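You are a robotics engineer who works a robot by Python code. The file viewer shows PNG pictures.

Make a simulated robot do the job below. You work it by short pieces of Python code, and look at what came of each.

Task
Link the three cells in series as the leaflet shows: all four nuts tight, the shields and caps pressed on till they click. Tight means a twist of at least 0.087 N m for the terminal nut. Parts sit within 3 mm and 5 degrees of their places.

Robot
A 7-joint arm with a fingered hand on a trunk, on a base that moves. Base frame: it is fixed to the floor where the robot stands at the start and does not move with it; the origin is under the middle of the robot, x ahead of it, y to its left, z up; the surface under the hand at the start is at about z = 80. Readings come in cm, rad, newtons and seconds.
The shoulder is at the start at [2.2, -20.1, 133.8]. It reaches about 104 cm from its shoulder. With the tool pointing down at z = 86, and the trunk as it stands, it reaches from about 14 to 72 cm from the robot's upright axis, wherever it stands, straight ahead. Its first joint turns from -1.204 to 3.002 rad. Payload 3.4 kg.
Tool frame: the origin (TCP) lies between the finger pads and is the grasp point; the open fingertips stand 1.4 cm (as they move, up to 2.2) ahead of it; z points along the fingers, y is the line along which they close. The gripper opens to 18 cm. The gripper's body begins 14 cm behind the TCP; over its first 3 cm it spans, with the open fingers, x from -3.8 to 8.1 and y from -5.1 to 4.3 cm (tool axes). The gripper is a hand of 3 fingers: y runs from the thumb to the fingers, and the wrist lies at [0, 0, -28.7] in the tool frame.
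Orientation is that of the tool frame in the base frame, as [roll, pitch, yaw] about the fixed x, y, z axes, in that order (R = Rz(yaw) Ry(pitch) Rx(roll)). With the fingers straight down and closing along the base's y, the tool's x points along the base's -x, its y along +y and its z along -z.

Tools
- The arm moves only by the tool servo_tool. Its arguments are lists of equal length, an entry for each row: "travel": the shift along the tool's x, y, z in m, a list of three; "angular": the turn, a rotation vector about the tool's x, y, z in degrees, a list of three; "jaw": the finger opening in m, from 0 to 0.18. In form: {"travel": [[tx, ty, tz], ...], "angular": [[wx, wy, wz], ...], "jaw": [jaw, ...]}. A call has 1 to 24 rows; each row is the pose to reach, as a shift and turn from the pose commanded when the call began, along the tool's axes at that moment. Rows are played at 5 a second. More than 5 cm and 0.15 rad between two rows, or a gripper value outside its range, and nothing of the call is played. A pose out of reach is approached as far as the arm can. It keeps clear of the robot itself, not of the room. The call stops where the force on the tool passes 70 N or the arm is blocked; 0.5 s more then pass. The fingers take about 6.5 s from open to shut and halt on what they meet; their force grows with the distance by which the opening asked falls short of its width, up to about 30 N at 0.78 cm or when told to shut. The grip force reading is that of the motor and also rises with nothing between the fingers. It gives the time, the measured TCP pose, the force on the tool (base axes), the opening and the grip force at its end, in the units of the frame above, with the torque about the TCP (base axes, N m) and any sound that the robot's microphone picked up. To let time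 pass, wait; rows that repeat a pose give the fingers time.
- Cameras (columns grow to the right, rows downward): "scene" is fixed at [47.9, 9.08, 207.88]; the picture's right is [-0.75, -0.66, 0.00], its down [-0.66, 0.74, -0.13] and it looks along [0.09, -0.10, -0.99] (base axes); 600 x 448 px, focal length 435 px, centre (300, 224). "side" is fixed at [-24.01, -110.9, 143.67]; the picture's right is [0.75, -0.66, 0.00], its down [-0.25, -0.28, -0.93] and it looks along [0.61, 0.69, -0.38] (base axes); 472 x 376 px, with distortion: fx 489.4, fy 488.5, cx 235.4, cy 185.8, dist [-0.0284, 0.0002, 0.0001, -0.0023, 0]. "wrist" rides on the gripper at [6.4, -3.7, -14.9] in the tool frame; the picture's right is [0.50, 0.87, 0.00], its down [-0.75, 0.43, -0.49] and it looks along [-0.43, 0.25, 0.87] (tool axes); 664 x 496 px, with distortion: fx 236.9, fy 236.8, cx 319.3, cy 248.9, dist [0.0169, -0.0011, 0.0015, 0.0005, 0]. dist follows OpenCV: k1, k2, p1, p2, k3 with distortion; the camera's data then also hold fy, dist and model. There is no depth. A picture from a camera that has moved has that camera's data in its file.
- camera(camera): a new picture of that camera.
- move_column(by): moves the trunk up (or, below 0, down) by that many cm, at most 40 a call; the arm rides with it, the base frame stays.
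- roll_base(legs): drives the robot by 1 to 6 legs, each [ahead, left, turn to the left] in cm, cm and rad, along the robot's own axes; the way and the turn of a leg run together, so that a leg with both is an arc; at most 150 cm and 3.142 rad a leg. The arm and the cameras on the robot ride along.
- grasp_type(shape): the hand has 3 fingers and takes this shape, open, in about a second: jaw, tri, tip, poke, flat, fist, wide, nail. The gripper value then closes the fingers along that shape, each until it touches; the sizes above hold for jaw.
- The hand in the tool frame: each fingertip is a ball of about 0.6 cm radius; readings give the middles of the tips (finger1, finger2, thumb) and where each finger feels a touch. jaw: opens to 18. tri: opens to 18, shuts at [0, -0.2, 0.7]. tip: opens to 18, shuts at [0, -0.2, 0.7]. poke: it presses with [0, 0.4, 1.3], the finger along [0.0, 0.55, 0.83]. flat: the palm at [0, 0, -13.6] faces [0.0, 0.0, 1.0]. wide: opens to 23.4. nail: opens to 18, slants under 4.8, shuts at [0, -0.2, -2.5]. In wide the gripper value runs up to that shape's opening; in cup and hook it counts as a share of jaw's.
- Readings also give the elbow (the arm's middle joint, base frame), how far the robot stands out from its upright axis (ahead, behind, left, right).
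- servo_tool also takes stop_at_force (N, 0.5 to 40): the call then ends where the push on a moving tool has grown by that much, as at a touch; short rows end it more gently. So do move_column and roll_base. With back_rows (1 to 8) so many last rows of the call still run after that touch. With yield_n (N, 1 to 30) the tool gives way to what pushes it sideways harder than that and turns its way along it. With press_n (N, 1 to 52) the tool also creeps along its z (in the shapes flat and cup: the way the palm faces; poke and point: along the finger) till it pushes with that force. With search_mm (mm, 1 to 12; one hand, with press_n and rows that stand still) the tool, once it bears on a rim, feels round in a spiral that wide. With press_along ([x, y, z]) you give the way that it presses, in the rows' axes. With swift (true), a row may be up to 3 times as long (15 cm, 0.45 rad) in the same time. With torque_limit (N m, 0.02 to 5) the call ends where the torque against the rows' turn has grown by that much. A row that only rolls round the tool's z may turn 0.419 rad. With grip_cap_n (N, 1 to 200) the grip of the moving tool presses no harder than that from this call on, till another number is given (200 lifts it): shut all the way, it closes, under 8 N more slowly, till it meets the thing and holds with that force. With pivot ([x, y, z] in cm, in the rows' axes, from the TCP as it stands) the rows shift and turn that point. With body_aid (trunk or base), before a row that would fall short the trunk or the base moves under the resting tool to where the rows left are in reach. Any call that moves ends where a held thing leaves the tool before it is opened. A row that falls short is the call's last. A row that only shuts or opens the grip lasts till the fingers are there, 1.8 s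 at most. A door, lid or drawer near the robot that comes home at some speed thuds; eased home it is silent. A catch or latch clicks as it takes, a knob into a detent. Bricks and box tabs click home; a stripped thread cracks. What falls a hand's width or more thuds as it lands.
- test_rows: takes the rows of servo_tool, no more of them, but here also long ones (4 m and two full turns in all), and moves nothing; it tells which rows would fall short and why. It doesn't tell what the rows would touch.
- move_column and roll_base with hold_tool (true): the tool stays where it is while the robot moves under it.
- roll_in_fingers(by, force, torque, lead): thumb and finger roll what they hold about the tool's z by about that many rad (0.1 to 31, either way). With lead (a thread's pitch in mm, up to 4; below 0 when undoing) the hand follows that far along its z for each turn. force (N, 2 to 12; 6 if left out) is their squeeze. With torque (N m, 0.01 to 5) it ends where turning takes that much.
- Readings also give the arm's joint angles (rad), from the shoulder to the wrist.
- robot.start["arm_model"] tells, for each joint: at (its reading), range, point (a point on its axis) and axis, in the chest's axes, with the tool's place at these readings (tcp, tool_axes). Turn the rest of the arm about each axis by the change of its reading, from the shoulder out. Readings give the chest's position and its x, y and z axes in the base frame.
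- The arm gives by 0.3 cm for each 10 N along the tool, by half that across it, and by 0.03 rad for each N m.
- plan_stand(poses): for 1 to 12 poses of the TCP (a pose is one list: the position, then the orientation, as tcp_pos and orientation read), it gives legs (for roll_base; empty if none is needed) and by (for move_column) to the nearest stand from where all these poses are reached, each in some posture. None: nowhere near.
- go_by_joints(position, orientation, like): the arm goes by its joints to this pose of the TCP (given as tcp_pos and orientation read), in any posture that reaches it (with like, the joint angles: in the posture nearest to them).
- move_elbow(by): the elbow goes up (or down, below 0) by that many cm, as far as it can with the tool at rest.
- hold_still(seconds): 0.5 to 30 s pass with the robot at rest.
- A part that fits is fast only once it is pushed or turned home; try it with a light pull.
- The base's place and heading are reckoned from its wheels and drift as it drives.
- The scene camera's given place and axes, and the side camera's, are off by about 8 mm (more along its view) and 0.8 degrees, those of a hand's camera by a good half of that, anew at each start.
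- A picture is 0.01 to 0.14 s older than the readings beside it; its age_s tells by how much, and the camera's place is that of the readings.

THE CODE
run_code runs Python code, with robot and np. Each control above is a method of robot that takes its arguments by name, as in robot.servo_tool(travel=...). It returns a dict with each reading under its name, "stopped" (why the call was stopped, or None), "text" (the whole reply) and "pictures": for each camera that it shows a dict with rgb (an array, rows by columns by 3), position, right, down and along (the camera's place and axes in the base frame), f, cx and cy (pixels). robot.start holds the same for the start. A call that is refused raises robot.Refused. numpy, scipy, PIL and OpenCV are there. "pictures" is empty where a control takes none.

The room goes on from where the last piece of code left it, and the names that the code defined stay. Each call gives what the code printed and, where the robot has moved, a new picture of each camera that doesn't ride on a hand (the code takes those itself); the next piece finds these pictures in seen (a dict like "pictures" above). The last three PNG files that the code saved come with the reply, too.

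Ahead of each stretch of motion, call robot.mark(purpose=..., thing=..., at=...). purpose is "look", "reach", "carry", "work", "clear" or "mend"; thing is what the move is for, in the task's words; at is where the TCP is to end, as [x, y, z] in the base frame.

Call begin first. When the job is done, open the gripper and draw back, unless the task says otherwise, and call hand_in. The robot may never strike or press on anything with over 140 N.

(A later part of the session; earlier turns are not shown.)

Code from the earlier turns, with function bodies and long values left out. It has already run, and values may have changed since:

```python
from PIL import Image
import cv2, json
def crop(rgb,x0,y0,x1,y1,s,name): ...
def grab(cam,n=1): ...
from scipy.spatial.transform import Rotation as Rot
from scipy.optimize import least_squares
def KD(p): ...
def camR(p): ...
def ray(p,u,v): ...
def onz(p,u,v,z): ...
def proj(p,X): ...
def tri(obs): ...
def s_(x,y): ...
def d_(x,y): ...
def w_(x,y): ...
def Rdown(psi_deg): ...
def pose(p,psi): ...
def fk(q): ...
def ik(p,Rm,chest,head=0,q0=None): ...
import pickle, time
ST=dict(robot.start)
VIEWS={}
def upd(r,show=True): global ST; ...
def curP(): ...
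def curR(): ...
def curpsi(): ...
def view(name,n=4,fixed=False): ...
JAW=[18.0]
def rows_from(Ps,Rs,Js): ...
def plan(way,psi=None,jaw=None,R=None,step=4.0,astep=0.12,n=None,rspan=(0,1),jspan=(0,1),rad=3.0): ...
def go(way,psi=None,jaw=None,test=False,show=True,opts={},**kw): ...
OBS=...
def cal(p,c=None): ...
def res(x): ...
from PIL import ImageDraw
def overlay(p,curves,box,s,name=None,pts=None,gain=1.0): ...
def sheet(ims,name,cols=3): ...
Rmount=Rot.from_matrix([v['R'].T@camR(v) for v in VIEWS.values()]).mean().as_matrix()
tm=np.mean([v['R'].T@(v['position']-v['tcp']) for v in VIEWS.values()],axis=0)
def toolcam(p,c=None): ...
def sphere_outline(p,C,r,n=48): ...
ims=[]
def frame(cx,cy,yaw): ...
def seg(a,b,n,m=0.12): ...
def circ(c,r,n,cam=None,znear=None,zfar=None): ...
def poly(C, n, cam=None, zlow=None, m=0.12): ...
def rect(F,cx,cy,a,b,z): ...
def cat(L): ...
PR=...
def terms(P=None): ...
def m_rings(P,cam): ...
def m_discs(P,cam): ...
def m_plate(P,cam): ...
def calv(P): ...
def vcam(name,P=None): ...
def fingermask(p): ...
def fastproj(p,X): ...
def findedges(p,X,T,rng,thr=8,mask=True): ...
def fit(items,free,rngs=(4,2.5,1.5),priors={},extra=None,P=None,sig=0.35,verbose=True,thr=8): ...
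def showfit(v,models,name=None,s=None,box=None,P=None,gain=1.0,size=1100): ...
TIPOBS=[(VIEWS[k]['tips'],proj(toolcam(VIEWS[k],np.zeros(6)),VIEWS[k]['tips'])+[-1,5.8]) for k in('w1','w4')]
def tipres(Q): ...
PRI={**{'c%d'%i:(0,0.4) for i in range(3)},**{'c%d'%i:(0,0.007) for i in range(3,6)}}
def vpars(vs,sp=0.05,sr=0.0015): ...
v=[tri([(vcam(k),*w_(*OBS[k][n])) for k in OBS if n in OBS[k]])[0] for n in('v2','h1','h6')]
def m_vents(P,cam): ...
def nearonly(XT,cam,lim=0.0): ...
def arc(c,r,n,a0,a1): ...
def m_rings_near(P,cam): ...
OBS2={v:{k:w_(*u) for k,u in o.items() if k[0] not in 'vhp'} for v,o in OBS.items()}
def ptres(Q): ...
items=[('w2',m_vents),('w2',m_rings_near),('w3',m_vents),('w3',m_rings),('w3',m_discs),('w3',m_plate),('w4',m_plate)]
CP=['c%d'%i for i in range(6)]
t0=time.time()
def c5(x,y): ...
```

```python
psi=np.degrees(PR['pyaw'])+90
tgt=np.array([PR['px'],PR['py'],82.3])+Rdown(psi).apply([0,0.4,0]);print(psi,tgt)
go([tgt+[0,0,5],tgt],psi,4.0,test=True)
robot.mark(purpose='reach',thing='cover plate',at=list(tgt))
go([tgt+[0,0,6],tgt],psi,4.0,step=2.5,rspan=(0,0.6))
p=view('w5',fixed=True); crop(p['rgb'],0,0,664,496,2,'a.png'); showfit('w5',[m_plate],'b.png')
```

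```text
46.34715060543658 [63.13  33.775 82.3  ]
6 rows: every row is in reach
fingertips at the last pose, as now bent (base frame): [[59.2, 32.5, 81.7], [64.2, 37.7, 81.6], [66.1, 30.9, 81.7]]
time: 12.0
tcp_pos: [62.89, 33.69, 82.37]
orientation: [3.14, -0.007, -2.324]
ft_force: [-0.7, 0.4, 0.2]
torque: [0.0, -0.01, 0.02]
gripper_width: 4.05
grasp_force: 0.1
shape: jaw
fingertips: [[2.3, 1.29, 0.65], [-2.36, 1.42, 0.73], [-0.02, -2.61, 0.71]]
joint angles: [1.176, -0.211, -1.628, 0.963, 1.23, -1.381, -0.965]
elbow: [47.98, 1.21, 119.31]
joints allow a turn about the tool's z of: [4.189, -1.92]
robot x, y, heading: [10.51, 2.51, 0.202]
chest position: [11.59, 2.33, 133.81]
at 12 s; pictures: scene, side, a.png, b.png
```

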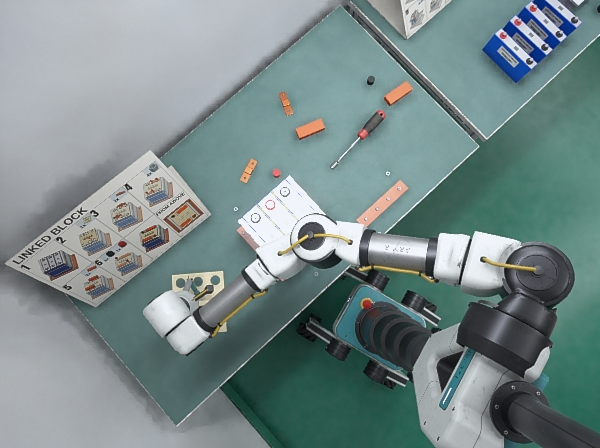

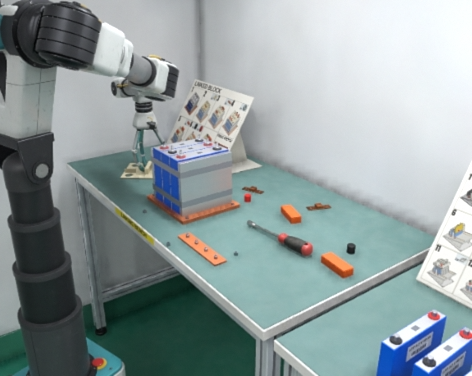

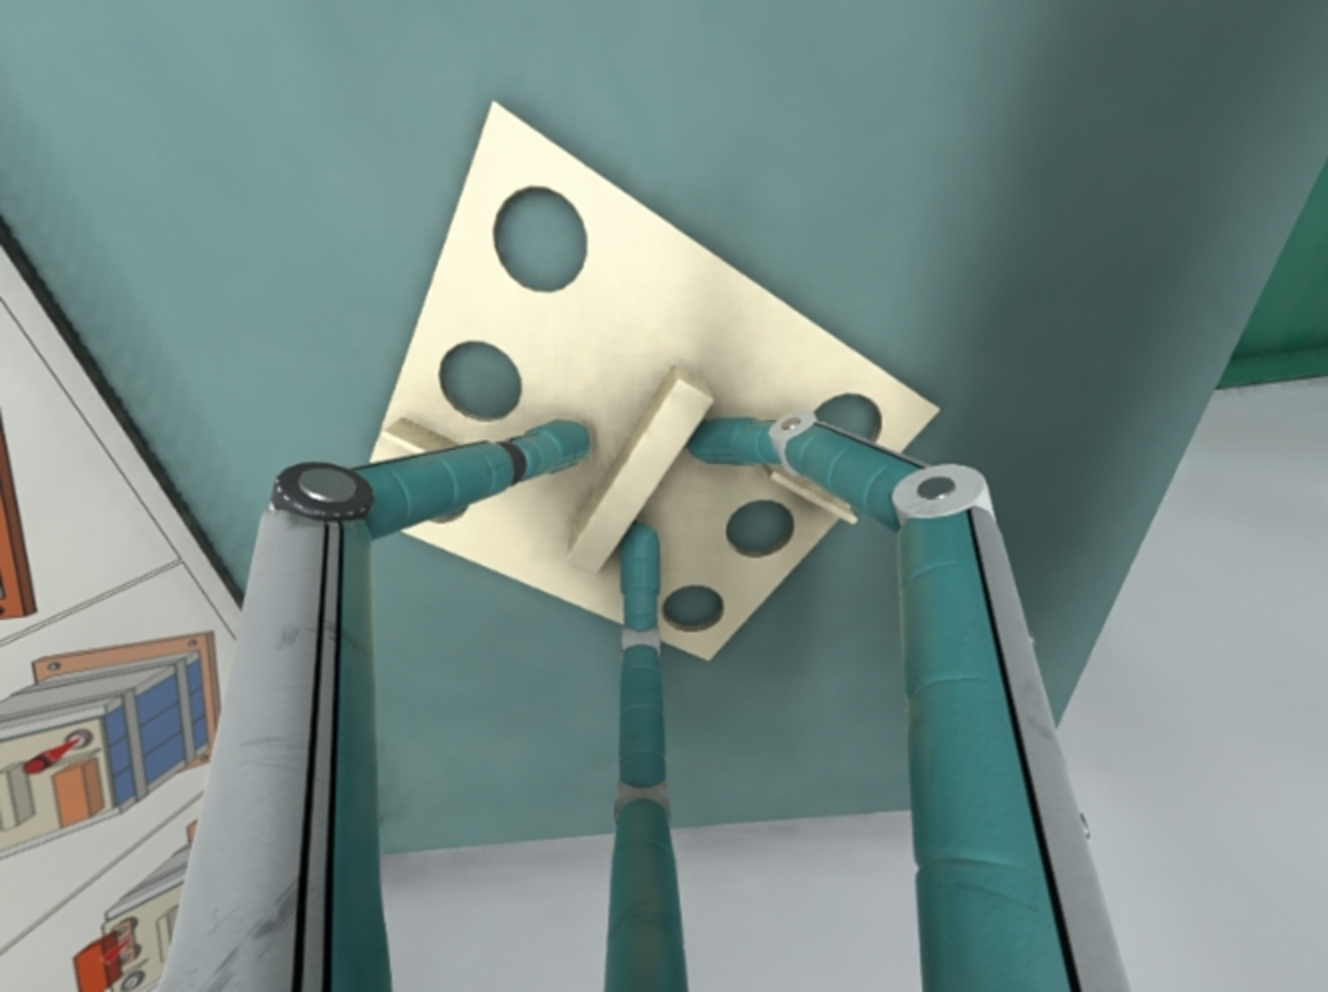

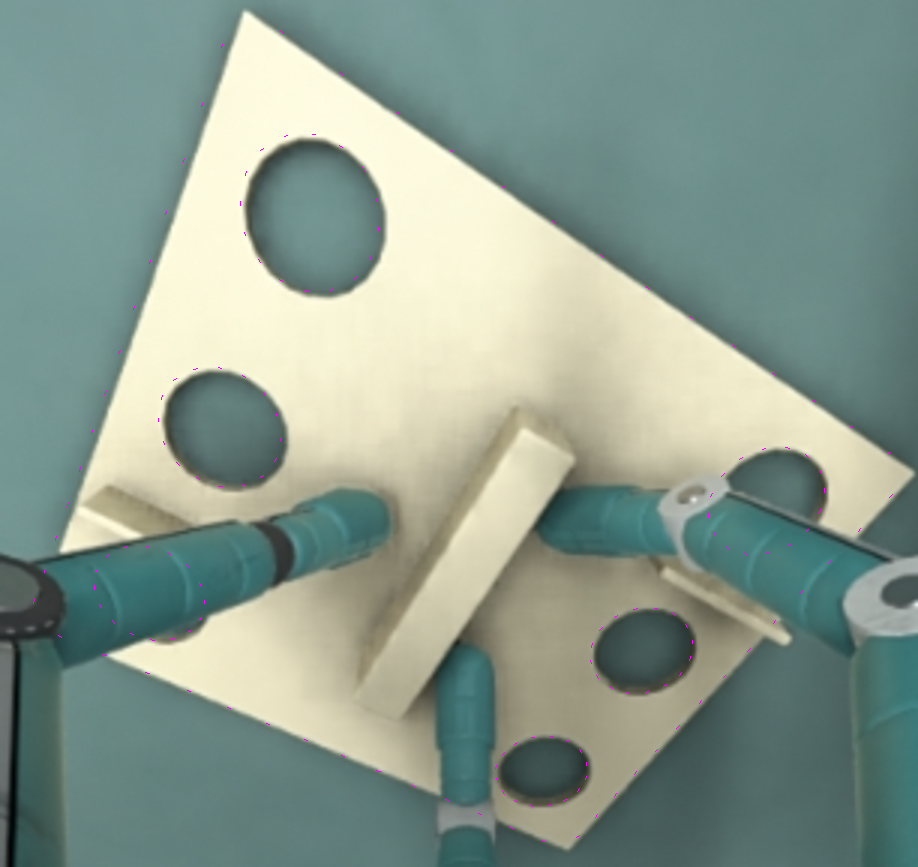

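```python
items+= [('w5',m_plate)]
def fullfit(vs,pars,**k):
    return fit(items,CP+vpars(vs)+pars,rngs=(2.5,1.5),priors=PRI,extra=lambda Q:np.r_[tipres(Q),ptres(Q)],**k)
GP=['bx','by','byaw','bz','pitch','half','vent','vent2','rr','hr','rd','hd','px','py','pyaw','zT','pa','pb','ph']
fullfit(['w1','w2','w3','w4','w5'],GP)
for tr in ([0,0,0],[0,0,-0.3],[0.3,0,-0.0],[0,0,-1.0]):
    print(tr,robot.test_rows(travel=[tr],angular=[[0,0,0]],jaw=[0.04]))
print(curP()+curR().apply(np.array(ST['fingertips'])))
print(curR().inv().apply(np.array([PR['px'],PR['py'],81.6])-curP()))
```

```text
c0=-0.076(0.046) c1=-0.318(0.048) c2=0.063(0.092) c3=0.005(0.001) c4=0.007(0.001) c5=0.004(0.001) w1_0=0.025(0.046) w1_1=0.010(0.046) w1_2=-0.020(0.046) w1_3=-0.000(0.001) w1_4=0.001(0.001) w1_5=0.001(0.001) w2_0=-0.043(0.040) w2_1=-0.057(0.040) w2_2=0.085(0.037) w2_3=0.001(0.001) w2_4=-0.001(0.001) w2_5=-0.001(0.001) w3_0=0.004(0.035) w3_1=0.060(0.036) w3_2=-0.094(0.034) w3_3=0.000(0.001) w3_4=-0.001(0.001) w3_5=-0.000(0.001) w4_0=0.053(0.041) w4_1=0.003(0.041) w4_2=0.078(0.036) w4_3=-0.000(0.001) w4_4=0.001(0.001) w4_5=-0.000(0.001) w5_0=-0.040(0.040) w5_1=-0.016(0.038) w5_2=-0.049(0.037) w5_3=-0.000(0.001) w5_4=-0.000(0.001) w5_5=0.001(0.001) bx=58.397(0.052) by=0.995(0.058) byaw=-0.103(0.001) bz=97.722(0.101) pitch=5.010(0.007) half=6.108(0.008) vent=0.691(0.007) vent2=0.490(0.010) rr=1.286(0.004) hr=0.609(0.017) rd=0.947(0.005) hd=0.990(0.028) px=63.370(0.060) py=33.585(0.067) pyaw=-0.761(0.002) zT=80.239(0.102) pa=8.608(0.013) pb=7.413(0.011) ph=1.405(0.003)
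[('w2', 'm_vents', 36, 0.06), ('w2', 'm_rings_near', 132, 0.13), ('w3', 'm_vents', 36, 0.22), ('w3', 'm_rings', 134, 0.21), ('w3', 'm_discs', 138, 0.26), ('w3', 'm_plate', 131, 0.1), ('w4', 'm_plate', 127, 0.05), ('w5', 'm_plate', 117, 0.07)]
[0, 0, 0] {'stopped': None, 'text': 'every row is in reach\nfingertips at the last pose, as now bent (base frame): [[60.6, 32.9, 81.7], [63.7, 36.3, 81.6], [65.1, 31.9, 81.7]]', 'every row is in reach': '', 'fingertips at the last pose, as now bent (base frame)': [[60.6, 32.9, 81.7], [63.7, 36.3, 81.6], [65.1, 31.9, 81.7]], 'pictures': {}}
[0, 0, -0.3] {'stopped': None, 'text': 'every row is in reach\nfingertips at the last pose, as now bent (base frame): [[60.7, 33.1, 111.7], [63.7, 36.5, 111.6], [65.1, 32.1, 111.7]]', 'every row is in reach': '', 'fingertips at the last pose, as now bent (base frame)': [[60.7, 33.1, 111.7], [63.7, 36.5, 111.6], [65.1, 32.1, 111.7]], 'pictures': {}}
[0.3, 0, -0.0] {'stopped': None, 'text': 'every row is in reach\nfingertips at the last pose, as now bent (base frame): [[40.1, 11.1, 81.8], [43.1, 14.5, 81.8], [44.5, 10.1, 81.8]]', 'every row is in reach': '', 'fingertips at the last pose, as now bent (base frame)': [[40.1, 11.1, 81.8], [43.1, 14.5, 81.8], [44.5, 10.1, 81.8]], 'pictures': {}}
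[0, 0, -1.0] {'stopped': None, 'text': 'would fall short: row 1 (row 1: joint 2, 6 at its end (1 is at the shoulder); short by 46.0 cm and 0.0 rad; no clear posture reaches the last pose from here; with body_aid the robot looks for a place from which the rows are in reach)\nfingertips at the last pose, as now bent (base frame): [[60.7, 33.5, 181.7], [63.8, 36.9, 181.6], [65.1, 32.5, 181.7]]', 'would fall short': 'row 1 (row 1: joint 2, 6 at its end (1 is at the shoulder); short by 46.0 cm and 0.0 rad; no clear posture reaches the last pose from here; with body_aid the robot looks for a place from which the rows are in reach)', 'fingertips at the last pose, as now bent (base frame)': [[60.7, 33.5, 181.7], [63.8, 36.9, 181.6], [65.1, 32.5, 181.7]], 'pictures': {}}
[[60.372 32.892 81.738]
 [63.464 36.38  81.626]
 [64.803 31.917 81.656]]
[-0.257 -0.423  0.768]
at 12 s; pictures: scene, side
```

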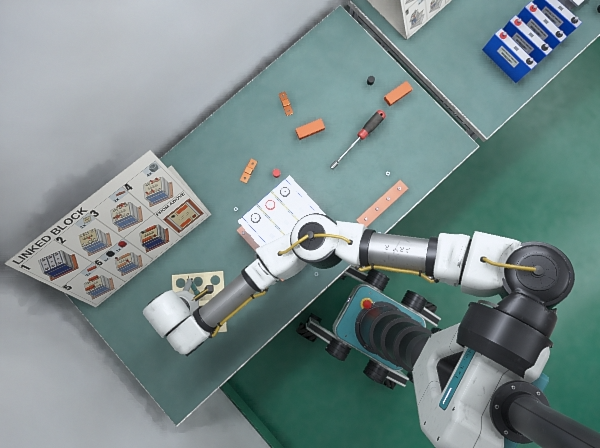

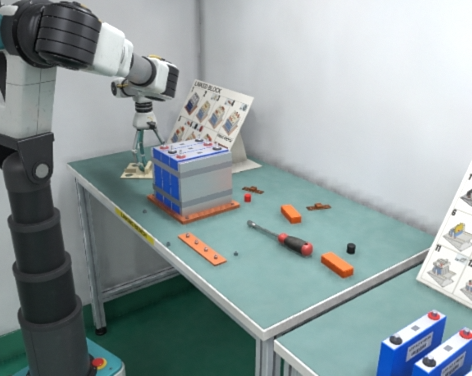

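```python
KEY='fingertips at the last pose, as now bent (base frame)'
def getcmd():
    f=lambda t:np.array(robot.test_rows(travel=[t],angular=[[0,0,0]],jaw=[max(0,JAW[0])/100])[KEY]).mean(0)
    o=f([0,0,0]);x=f([3,0,0])-o;z=o-f([0,0,-3]);z/=np.linalg.norm(z);x-=z*(x@z);x/=np.linalg.norm(x)
    R=Rot.from_matrix(np.c_[x,np.cross(z,x),z]);return o-R.apply(np.mean(ST['fingertips'],axis=0)),R
def rows_from(Ps,Rs,Js):
    R0=getcmd()[1]; p0=curP()
    tr=[list(map(float,R0.inv().apply(np.array(p)-p0)/100)) for p in Ps]
    an=[]; prev=np.zeros(3)
    for r in Rs:
        v=(R0.inv()*r).as_rotvec(); n=np.linalg.norm(v)
        if n>1e-6:
            alt=v*(1-2*np.pi/n)
            if np.linalg.norm(alt-prev)<np.linalg.norm(v-prev): v=alt
        prev=v; an.append(list(map(float,np.degrees(v))))
    return dict(travel=tr,angular=an,jaw=[float(np.clip(j/100,0,0.18)) for j in Js])
def plan(way,psi=None,jaw=None,R=None,step=4.0,astep=0.12,n=None,rspan=(0,1),jspan=(0,1),rad=3.0):
    pts=[curP()]+[np.array(w,float) for w in way]
    dense=[pts[0]]
    for i in range(1,len(pts)-1):
        a,b,c=pts[i-1],pts[i],pts[i+1]; la=np.linalg.norm(b-a); lc=np.linalg.norm(c-b)
        s=b+(a-b)/la*min(rad,la/2); e=b+(c-b)/lc*min(rad,lc/2)
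        for t in np.linspace(0,1,12): dense.append((1-t)**2*s+2*t*(1-t)*b+t*t*e)
    dense.append(pts[-1]); dense=np.array(dense)
    sl=np.r_[0,np.cumsum(np.linalg.norm(np.diff(dense,axis=0),axis=1)+1e-9)]; L=sl[-1]
    R0=getcmd()[1]; R1=R if R is not None else (Rdown(psi) if psi is not None else R0)
    dv=(R0.inv()*R1).as_rotvec(); j0=JAW[0]; j1=j0 if jaw is None else jaw
    def make(n):
        v=np.minimum(1,np.minimum(np.arange(n)+1,n-np.arange(n))/2.5); u=np.cumsum(v)/v.sum()
        Ps=np.array([[np.interp(x*L,sl,dense[:,k]) for k in range(3)] for x in u])
        ur=np.clip((u-rspan[0])/(rspan[1]-rspan[0]),0,1); uj=np.clip((u-jspan[0])/(jspan[1]-jspan[0]),0,1)
        ok=np.max(np.diff(np.r_[0,u]))*L<=step and np.max(np.diff(np.r_[0,ur]))*np.linalg.norm(dv)<=astep
        return ok,Ps,[R0*Rot.from_rotvec(dv*x) for x in ur],j0+(j1-j0)*uj
    if n is None:
        for n in range(1,25):
            if make(n)[0]: break
    return make(n)[1:]
def grip(j,n=1,**o):
    r=robot.servo_tool(travel=[[0,0,0]]*n,angular=[[0,0,0]]*n,jaw=[j/100]*n,**o);JAW[0]=j
    if r['stopped']: print('STOPPED',r['stopped'])
    return upd(r)
def upd(r,show=True):
    global ST
    if 'tcp_pos' in r: ST={k:v for k,v in r.items()}
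    if show: print(' | '.join(l for l in r['text'].split('\n') if not l.startswith(('stands out','chest','trunk travel','robot x','shape'))))
    return r
grip(0,grip_cap_n=14)
p=view('w6'); crop(p['rgb'],170,40,490,340,3.5,'a.png')
```

```text
time: 14.6 | tcp_pos: [62.88, 33.69, 82.34] | orientation: [3.14, -0.007, -2.324] | ft_force: [0.1, 0.3, -0.3] | mean force: [-0.39, 0.13, -0.12] | torque: [-0.03, 0.04, 0.01] | gripper_width: 1.44 | grasp_force: 13.8 | fingertips: [[0.17, 0.52, 0.68], [-0.55, 0.5, 0.53], [-0.01, -1.7, 0.75]] | touch: [[0.06, 0.32, 0.56], [-0.51, 0.27, 0.46], [0.02, -1.24, 0.69]] | joint angles: [1.176, -0.211, -1.628, 0.965, 1.23, -1.381, -0.965] | elbow: [47.98, 1.21, 119.31] | joints allow a turn about the tool's z of: [4.189, -1.92]
at 15 s; pictures: scene, side, a.png
```

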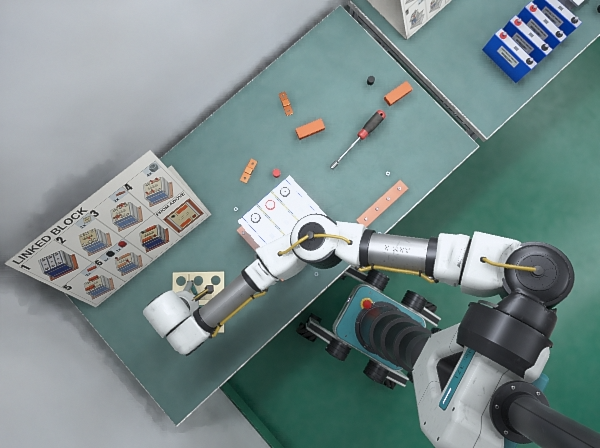

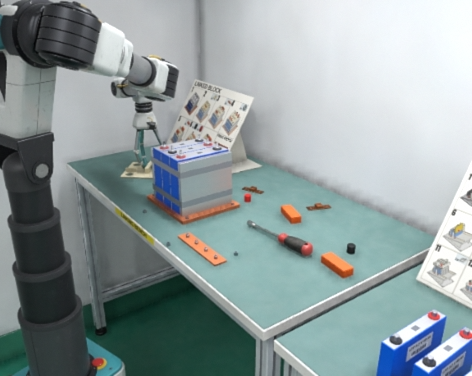

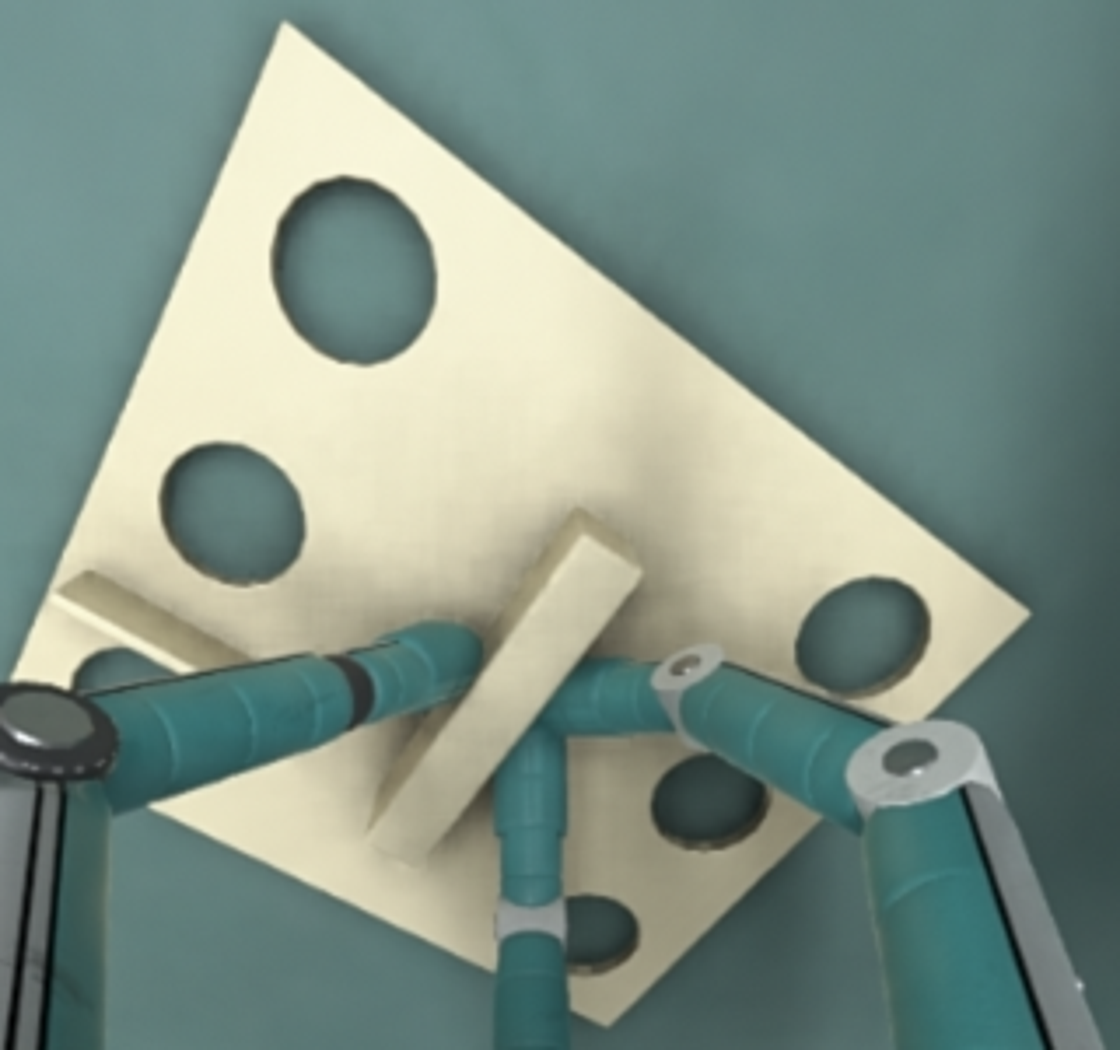

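```python
def hframe(P,k):
    Rm=Rot.from_euler('xyz',[P[k+'rx'],P[k+'ry'],P[k+'yaw']]).as_matrix();o=np.array([P[k+'x'],P[k+'y'],P[k+'z']]);return lambda X:np.asarray(X,float)@Rm.T+o,Rm
def m_hplate(P,cam):
    F,Rm=hframe(P,'q');I=lambda X:np.array(X,float);L=poly(rect(I,0,0,P['pa'],P['pb'],0),14,m=0.05)
    for sx in(-1,1):
        for sy in(-1,0,1): L.append(circ([sx*P['half'],sy*P['pitch'],0],P['ph'],20))
    X,T=cat(L);return F(X),T@Rm.T
HP=lambda k:[k+s for s in('x','y','z','rx','ry','yaw')]
PR.update(qx=PR['px'],qy=PR['py']-0.2,qz=PR['zT']+0.25,qrx=0,qry=0,qyaw=PR['pyaw']-0.05)
fit([('w6',m_hplate)],HP('q'),rngs=(8,4,2,1.5))
def carry_model(k,v0,v1):
    a,b=vcam(v0),vcam(v1);M=camR(b)@camR(a).T;F,Rm=hframe(PR,k)
    o=M@(F([0,0,0])-a['position'])+b['position'];e=Rot.from_matrix(M@Rm).as_euler('xyz');PR.update(zip(HP(k),map(float,np.r_[o,e])))
def tool_for(k,o,yaw):
    F,Rm=hframe(PR,k);dR=Rot.from_euler('z',yaw)*Rot.from_matrix(Rm).inv()
    return np.array(o)+dR.apply(curP()-F([0,0,0])),dR*curR()
tp,tR=tool_for('q',[PR['bx'],PR['by'],102.6],PR['byaw']);print(tp,tR.as_euler('xyz'))
psi=np.degrees(tR.as_euler('xyz')[2])+180
c=curP();way=[c+[0,0,6],[c[0]-0.5,c[1]-3,tp[2]+0.5],tp]
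go(way,psi,test=True,rad=6)
robot.mark(purpose='carry',thing='cover plate',at=[tp[0],tp[1],99.8])
go(way,psi,rad=7,rspan=(0.25,1),step=3.2)
p=view('w7',fixed=True); crop(p['rgb'],0,0,664,496,2,'a.png')
carry_model('q','w6','w7');showfit('w7',[m_hplate,m_rings],'b.png')
```

```text
qx=63.703(0.005) qy=33.580(0.004) qz=80.582(0.008) qrx=-0.002(0.001) qry=0.003(0.002) qyaw=-0.823(0.001)
[('w6', 'm_hplate', 139, 0.14)]
[ 57.699   0.532 104.355] [-3.14  -0.005 -1.605]
Traceback (most recent call last):
  File "code8", line 37, in go
    Ps,Rs,Js=plan(way,psi,jaw,**kw); rows=rows_from(Ps,Rs,Js)
             ~~~~^^^^^^^^^^^^^^^^^^
  File "code17", line 27, in plan
    R0=getcmd()[1]; R1=R if R is not None else (Rdown(psi) if psi is not None else R0)
       ~~~~~~^^
  File "code17", line 5, in getcmd
    o=f([0,0,0]);x=f([3,0,0])-o;z=o-f([0,0,-3]);z/=np.linalg.norm(z);x-=z*(x@z);x/=np.linalg.norm(x)
                   ~^^^^^^^^^
  File "code17", line 4, in <lambda>
    f=lambda t:np.array(robot.test_rows(travel=[t],angular=[[0,0,0]],jaw=[max(0,JAW[0])/100])[KEY]).mean(0)
                        ~~~~~~~~~~~~~~~^^^^^^^^^^^^^^^^^^^^^^^^^^^^^^^^^^^^^^^^^^^^^^^^^^^^^^
Refused: 3 is not a number from -1.5 to 1.5
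at 15 s; pictures: scene, side
```

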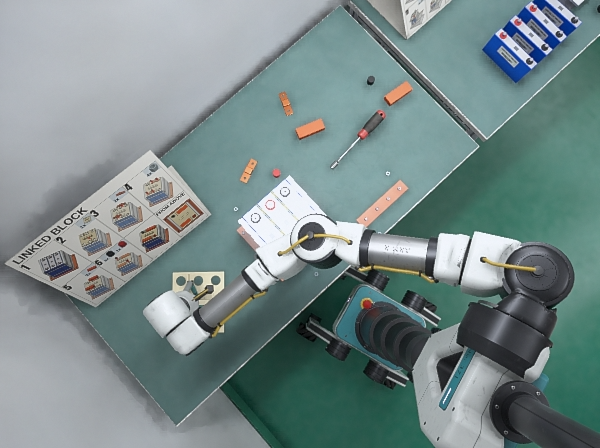

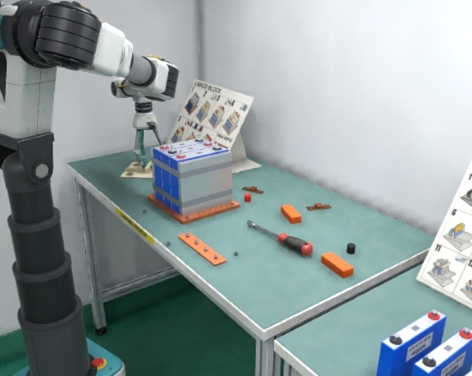

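```python
_cache={}
def getcmd():
    if _cache.get('t')==(ST['time'],id(ST)): return _cache['v']
    f=lambda t:np.array(robot.test_rows(travel=[t],angular=[[0,0,0]],jaw=[max(0,JAW[0])/100])[KEY]).mean(0)
    o=f([0,0,0]);x=f([1.5,0,0])-o;z=o-f([0,0,-1.5]);z/=np.linalg.norm(z);x-=z*(x@z);x/=np.linalg.norm(x)
    R=Rot.from_matrix(np.c_[x,np.cross(z,x),z]);_cache.update(t=(ST['time'],id(ST)),v=(o-R.apply(np.mean(ST['fingertips'],axis=0)),R));return _cache['v']
t0=time.time();print(getcmd()[0],getcmd()[1].as_euler('xyz'),time.time()-t0)
def reach_ok(way,psi=None,**kw):
    Ps,Rs,Js=plan(way,psi,None,**kw);t=robot.test_rows(**rows_from(Ps,Rs,Js))['text']
    if not t.startswith('every row'): print(t);return False
    return True
assert reach_ok(way,psi,rad=7,rspan=(0.25,1),step=3.2)
robot.mark(purpose='carry',thing='cover plate',at=[tp[0],tp[1],99.8])
go(way,psi,rad=7,rspan=(0.25,1),step=3.2)
p=view('w7',fixed=True); crop(p['rgb'],0,0,664,496,2,'a.png')
carry_model('q','w6','w7');showfit('w7',[m_hplate,m_rings],'b.png')
```

```text
[63.147 33.732 82.42 ] [-3.138 -0.005 -2.327] 2.326663017272949
STOPPED stopped in row 7: the held thing left the tool; the commanded pose is now the measured one
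time: 16.3 | tcp_pos: [62.68, 30.95, 100.59] | orientation: [3.14, -0.003, -2.22] | ft_force: [-0.2, -0.7, 0.8] | torque: [0.02, -0.01, 0.02] | gripper_width: 0.05 | grasp_force: 0.1 | fingertips: [[0.43, 0.18, 0.74], [-0.68, 0.34, 0.81], [-0.02, -0.99, 0.82]] | joint angles: [1.412, -0.038, -1.477, 1.365, 1.388, -1.637, -0.901] | elbow: [53.28, -4.86, 127.77] | joints allow a turn about the tool's z of: [4.014, -2.094] | stopped in row 7: the held thing left the tool; the commanded pose is now the measured one
at 16 s; pictures: scene, side, a.png, b.png
```

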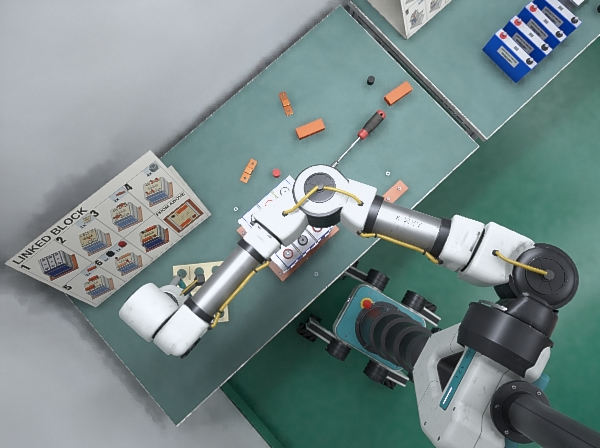

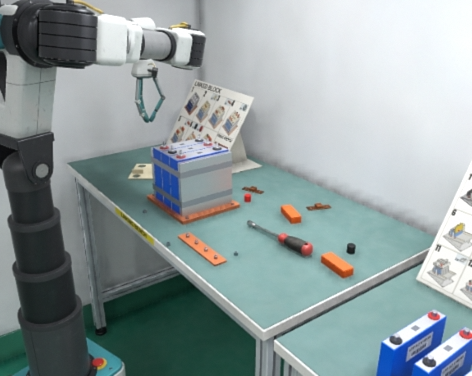

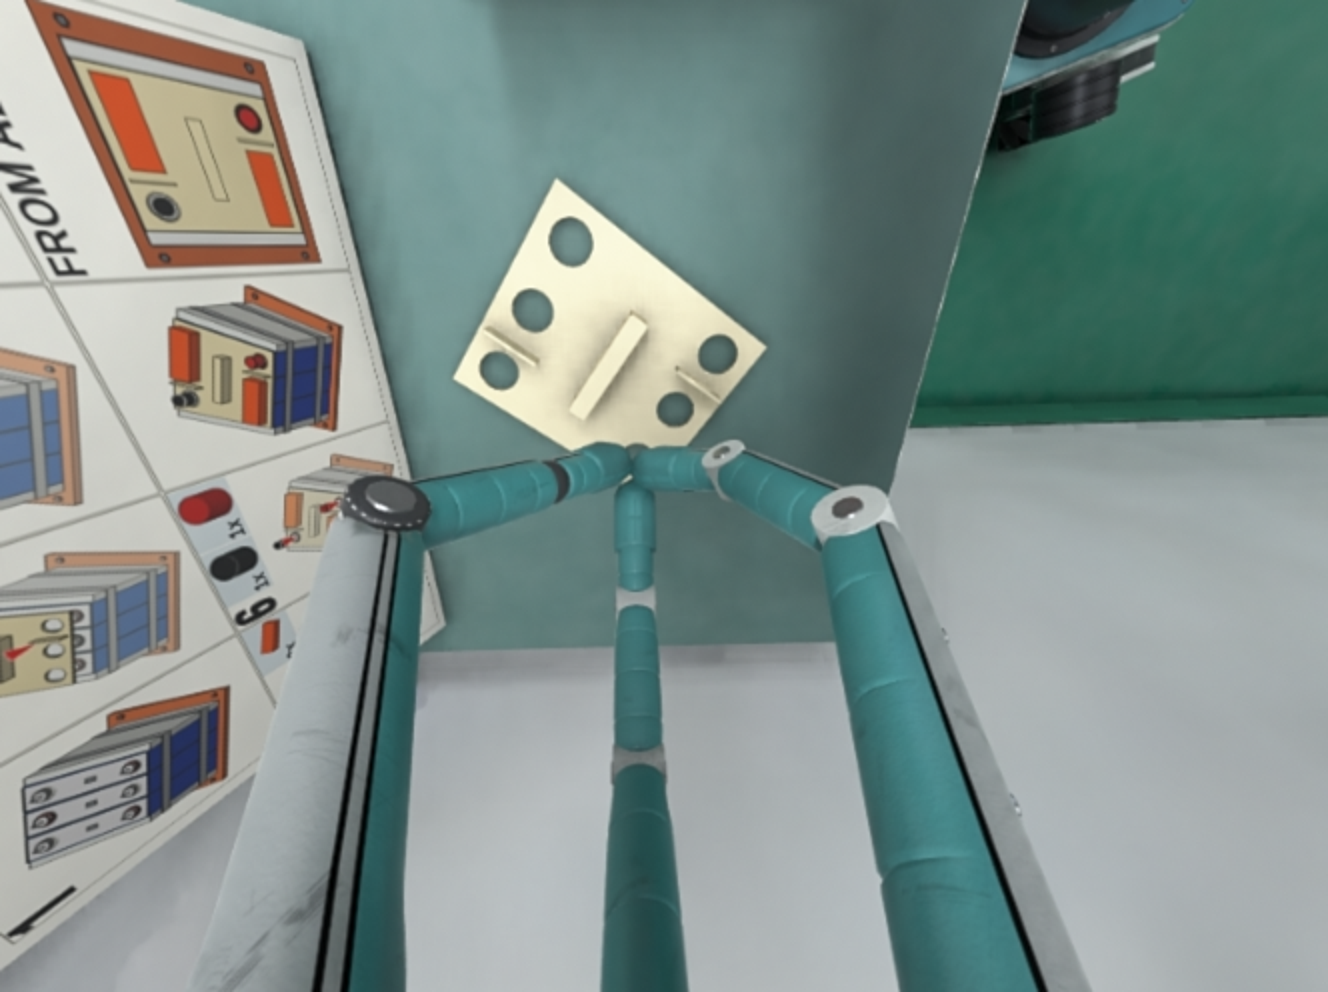

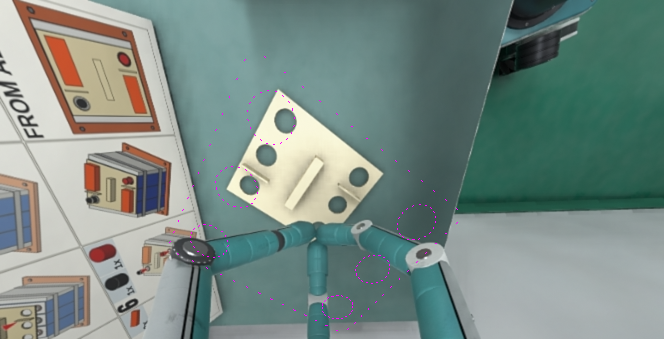

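```python
a=onz(vcam('w7'),*w_(571,241),80.5);b=onz(vcam('w7'),*w_(499,370),80.5);m1=onz(vcam('w7'),*w_(532,310),80.5);m2=onz(vcam('w7'),*w_(675,409),80.5)
c=(m1+m2)/2;PR.update(qx=c[0],qy=c[1],qz=80.5,qrx=0,qry=0,qyaw=np.arctan2(*(m1-m2)[1::-1]))
fit([('w7',m_hplate)],HP('q'))
psi=np.degrees(PR['qyaw'])+90
tgt=np.array([PR['qx'],PR['qy'],82.5])+Rdown(psi).apply([0,0.45,0]);print(psi,tgt)
assert reach_ok([tgt+[0,0,6],tgt-[0,0,1.5]],psi)
robot.mark(purpose='mend',thing='cover plate',at=[tgt[0],tgt[1],81.8])
go([tgt+[0,0,6],tgt],psi,3.6,step=2.4,rspan=(0,0.6),jspan=(0,0.75))
go([curP()-[0,0,1.6]],step=0.25,opts=dict(stop_at_force=2))
p=view('w8'); crop(p['rgb'],170,40,490,340,3.5,'a.png')
fit([('w8',m_hplate)],HP('q'))
```

```text
qx=64.892(0.009) qy=31.050(0.007) qz=80.676(0.025) qrx=-0.006(0.006) qry=-0.003(0.006) qyaw=-0.741(0.001)
[('w7', 'm_hplate', 144, 0.06)]
47.536141466833215 [64.56  31.354 82.5  ]
time: 18.8 | tcp_pos: [64.61, 31.43, 82.46] | orientation: [3.139, 0.001, -2.31] | ft_force: [0.1, -0.2, 0.1] | torque: [-0.01, 0.01, 0.0] | gripper_width: 3.6 | grasp_force: 0.1 | fingertips: [[2.12, 1.17, 0.68], [-2.0, 1.26, 0.8], [0.07, -2.44, 0.74]] | joint angles: [1.183, -0.143, -1.628, 1.028, 1.23, -1.374, -0.983] | elbow: [49.35, -1.4, 119.24] | joints allow a turn about the tool's z of: [4.363, -1.92]
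STOPPED stopped in row 6: the force on the tool changed by as much as was asked; the commanded pose now lies on the row's line, as far along as the tool got
time: 20.5 | tcp_pos: [64.74, 31.38, 81.81] | orientation: [3.141, 0.002, -2.314] | ft_force: [0.7, 0.2, 0.2] | torque: [0.02, -0.05, 0.01] | gripper_width: 3.66 | grasp_force: 0.1 | fingertips: [[2.12, 1.17, 0.68], [-2.08, 1.17, 0.72], [0.07, -2.44, 0.74]] | joint angles: [1.175, -0.147, -1.63, 1.016, 1.225, -1.365, -0.99] | elbow: [49.24, -1.28, 119.03] | joints allow a turn about the tool's z of: [4.363, -1.92] | stopped in row 6: the force on the tool changed by as much as was asked; the commanded pose now lies on the row's line, as far along as the tool got
qx=64.817(0.004) qy=31.366(0.004) qz=80.453(0.008) qrx=-0.003(0.001) qry=-0.001(0.002) qyaw=-0.745(0.001)
[('w8', 'm_hplate', 138, 0.1)]
at 20 s; pictures: scene, side, a.png
```

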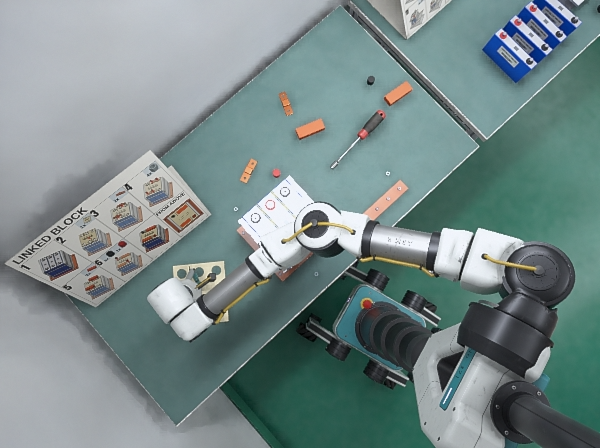

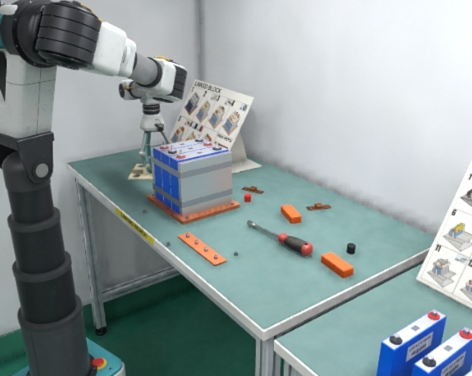

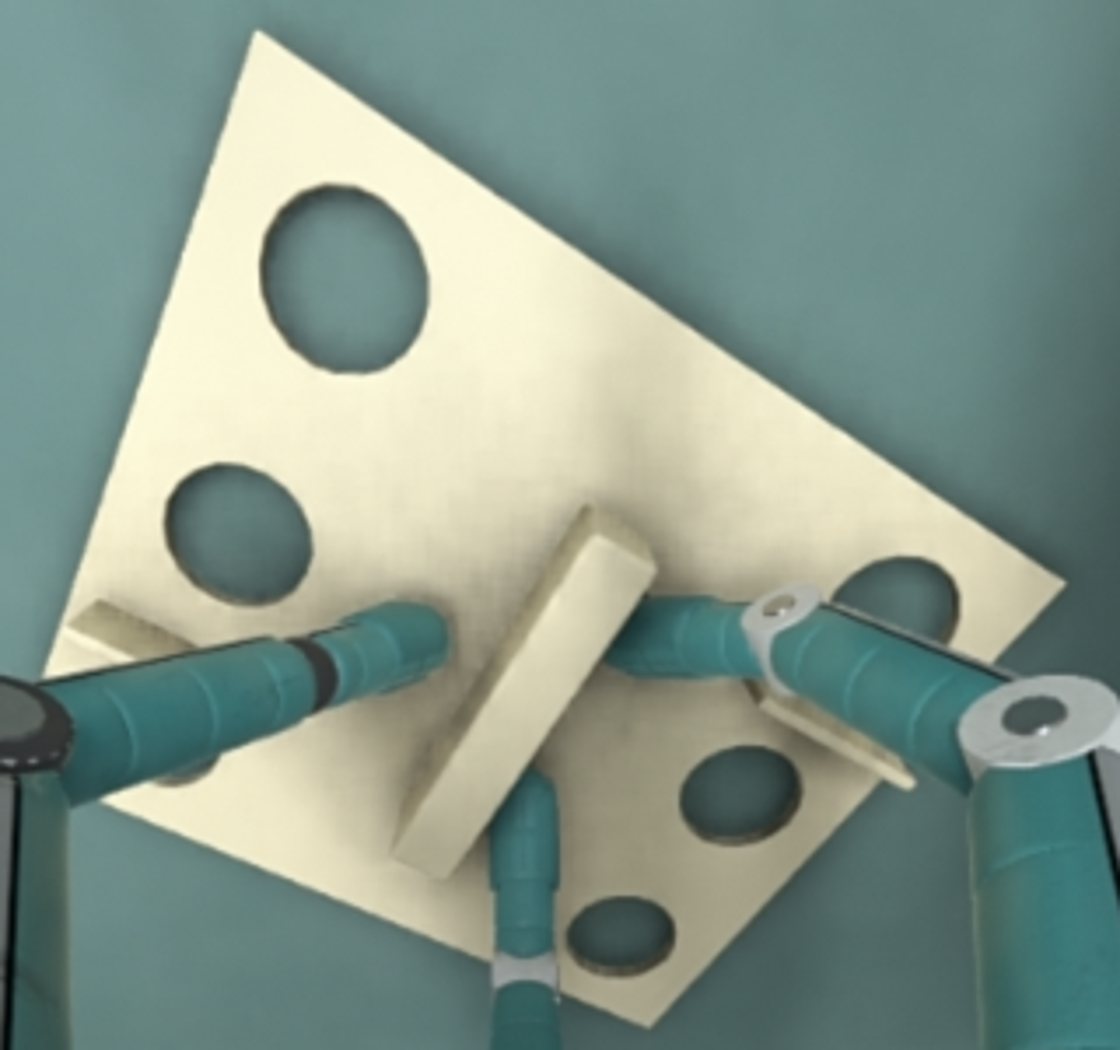

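```python
def toolpose(v):
    p=VIEWS[v];c=vcam(v);t=toolcam(p,calv(PR));R=camR(c)@camR(t).T;return c['position']-R@t['position'],R
def intool(v,X):
    o,R=toolpose(v);return (np.array(X)-o)@R
e=intool('w8',[PR['qx'],PR['qy'],PR['qz']]);print(e,toolpose('w8')[0])
d=curR().apply([e[0],e[1]+0.45,0])
if np.linalg.norm(d)>0.12: go([curP()+d],jaw=2.8,n=2,opts=dict(grip_cap_n=6))
grip(0,grip_cap_n=6)
p=view('w9'); crop(p['rgb'],170,40,490,340,3.5,'a.png')
fit([('w9',m_hplate)],HP('q'),rngs=(8,4,2,1.5));print(intool('w9',[PR['qx'],PR['qy'],PR['qz']]))
```

```text
[-0.138 -0.225  1.352] [64.56  31.412 81.806]
time: 21.4 | tcp_pos: [64.48, 31.57, 81.98] | orientation: [3.141, 0.002, -2.314] | ft_force: [0.3, -0.5, 1.2] | torque: [0.0, -0.02, 0.0] | gripper_width: 2.6 | grasp_force: 2.5 | fingertips: [[1.07, 0.78, 0.51], [-1.08, 0.68, 0.54], [0.0, -1.68, 0.71]] | touch: [[1.16, 0.23, 0.53], [-1.1, 0.1, 0.5], [0.01, -1.25, 0.62]] | joint angles: [1.175, -0.154, -1.63, 1.005, 1.225, -1.365, -0.991] | elbow: [49.02, -0.69, 119.21] | joints allow a turn about the tool's z of: [4.363, -1.92]
time: 22.2 | tcp_pos: [64.51, 31.6, 82.01] | orientation: [3.141, 0.002, -2.314] | ft_force: [-1.4, -0.1, 0.0] | mean force: [-0.43, -0.51, 0.59] | torque: [-0.01, 0.01, -0.03] | gripper_width: 2.37 | grasp_force: 6.0 | fingertips: [[1.07, 0.78, 0.51], [-1.08, 0.68, 0.54], [0.02, -1.58, 0.62]] | touch: [[1.15, 0.25, 0.46], [-1.15, 0.28, 0.59], [-0.04, -1.2, 0.54]] | joint angles: [1.175, -0.155, -1.63, 1.002, 1.225, -1.365, -0.993] | elbow: [49.37, -0.96, 119.22] | joints allow a turn about the tool's z of: [4.363, -1.92]
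qx=64.917(0.005) qy=31.249(0.004) qz=80.514(0.007) qrx=-0.003(0.001) qry=-0.003(0.002) qyaw=-0.745(0.001)
[('w9', 'm_hplate', 143, 0.14)]
[ 0.004 -0.474  1.373]
at 22 s; pictures: scene, side, a.png
```

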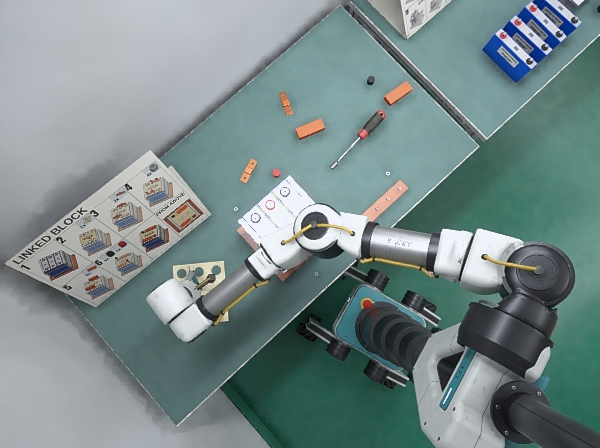

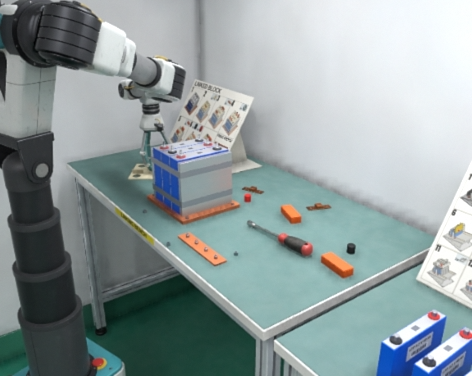

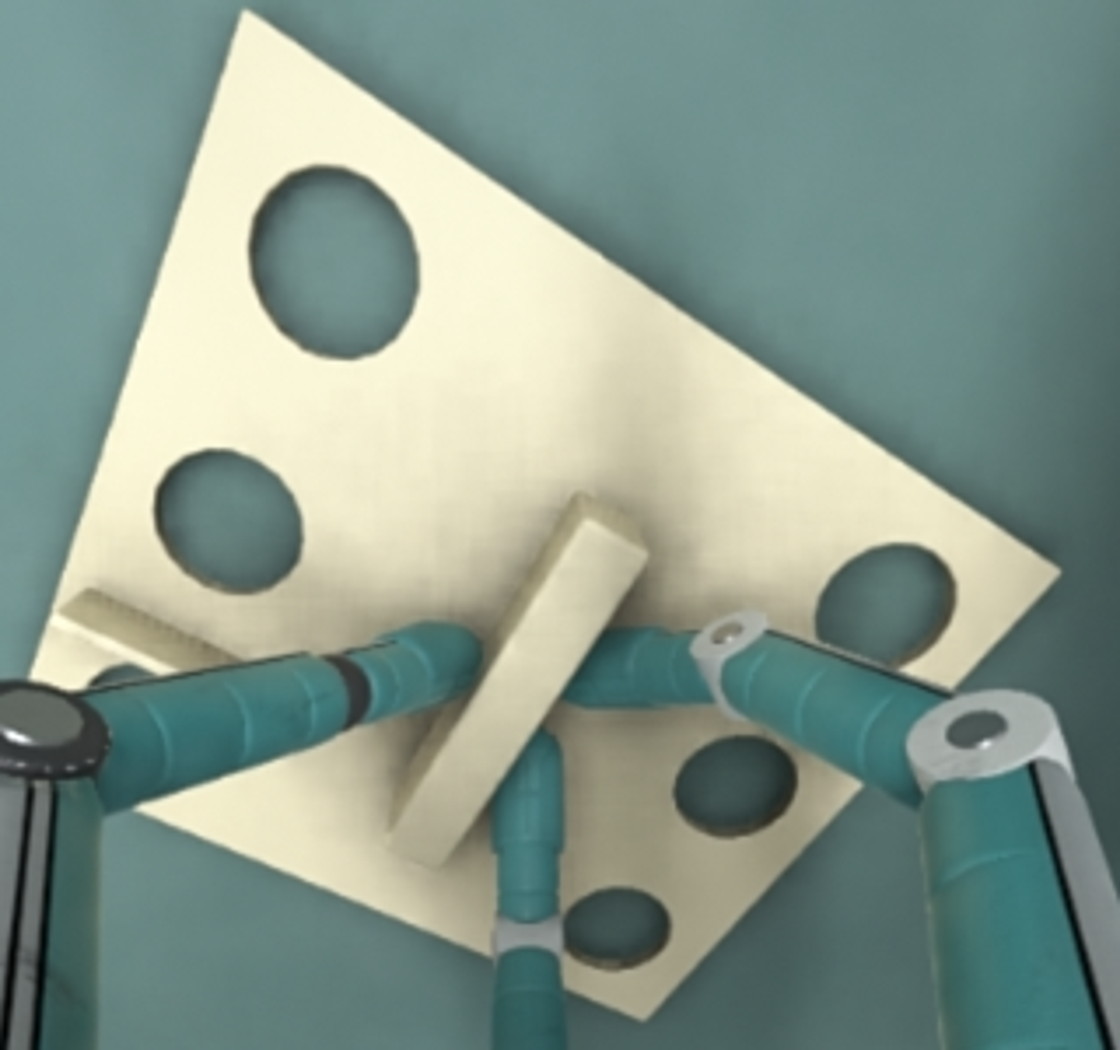

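```python
robot.mark(purpose='carry',thing='cover plate',at=[57.9,1.0,99.4])
go([curP()+[0,0,2.4]],step=0.7)
p=view('w10'); crop(p['rgb'],170,40,490,340,3.5,'a.png')
carry_model('q','w9','w10')
fit([('w10',m_hplate)],HP('q'),rngs=(8,4,2,1.5));print(intool('w10',[PR['qx'],PR['qy'],PR['qz']]))
```

```text
time: 23.8 | tcp_pos: [64.5, 31.69, 84.34] | orientation: [3.141, 0.002, -2.314] | ft_force: [0.3, -0.1, -1.7] | torque: [0.01, 0.03, -0.01] | gripper_width: 2.25 | grasp_force: 6.3 | fingertips: [[1.07, 0.65, 0.58], [-1.09, 0.58, 0.51], [0.05, -1.7, 0.62]] | touch: [[0.95, 0.14, 0.62], [-1.17, 0.18, 0.47], [-0.11, -1.32, 0.67]] | joint angles: [1.203, -0.133, -1.606, 1.066, 1.234, -1.407, -0.965] | elbow: [50.04, -1.68, 120.06] | joints allow a turn about the tool's z of: [4.363, -1.92]
qx=64.839(0.005) qy=31.366(0.004) qz=82.942(0.007) qrx=0.001(0.001) qry=0.023(0.002) qyaw=-0.751(0.001)
[('w10', 'm_hplate', 143, 0.1)]
[-0.026 -0.53   1.439]
at 24 s; pictures: scene, side, a.png
```

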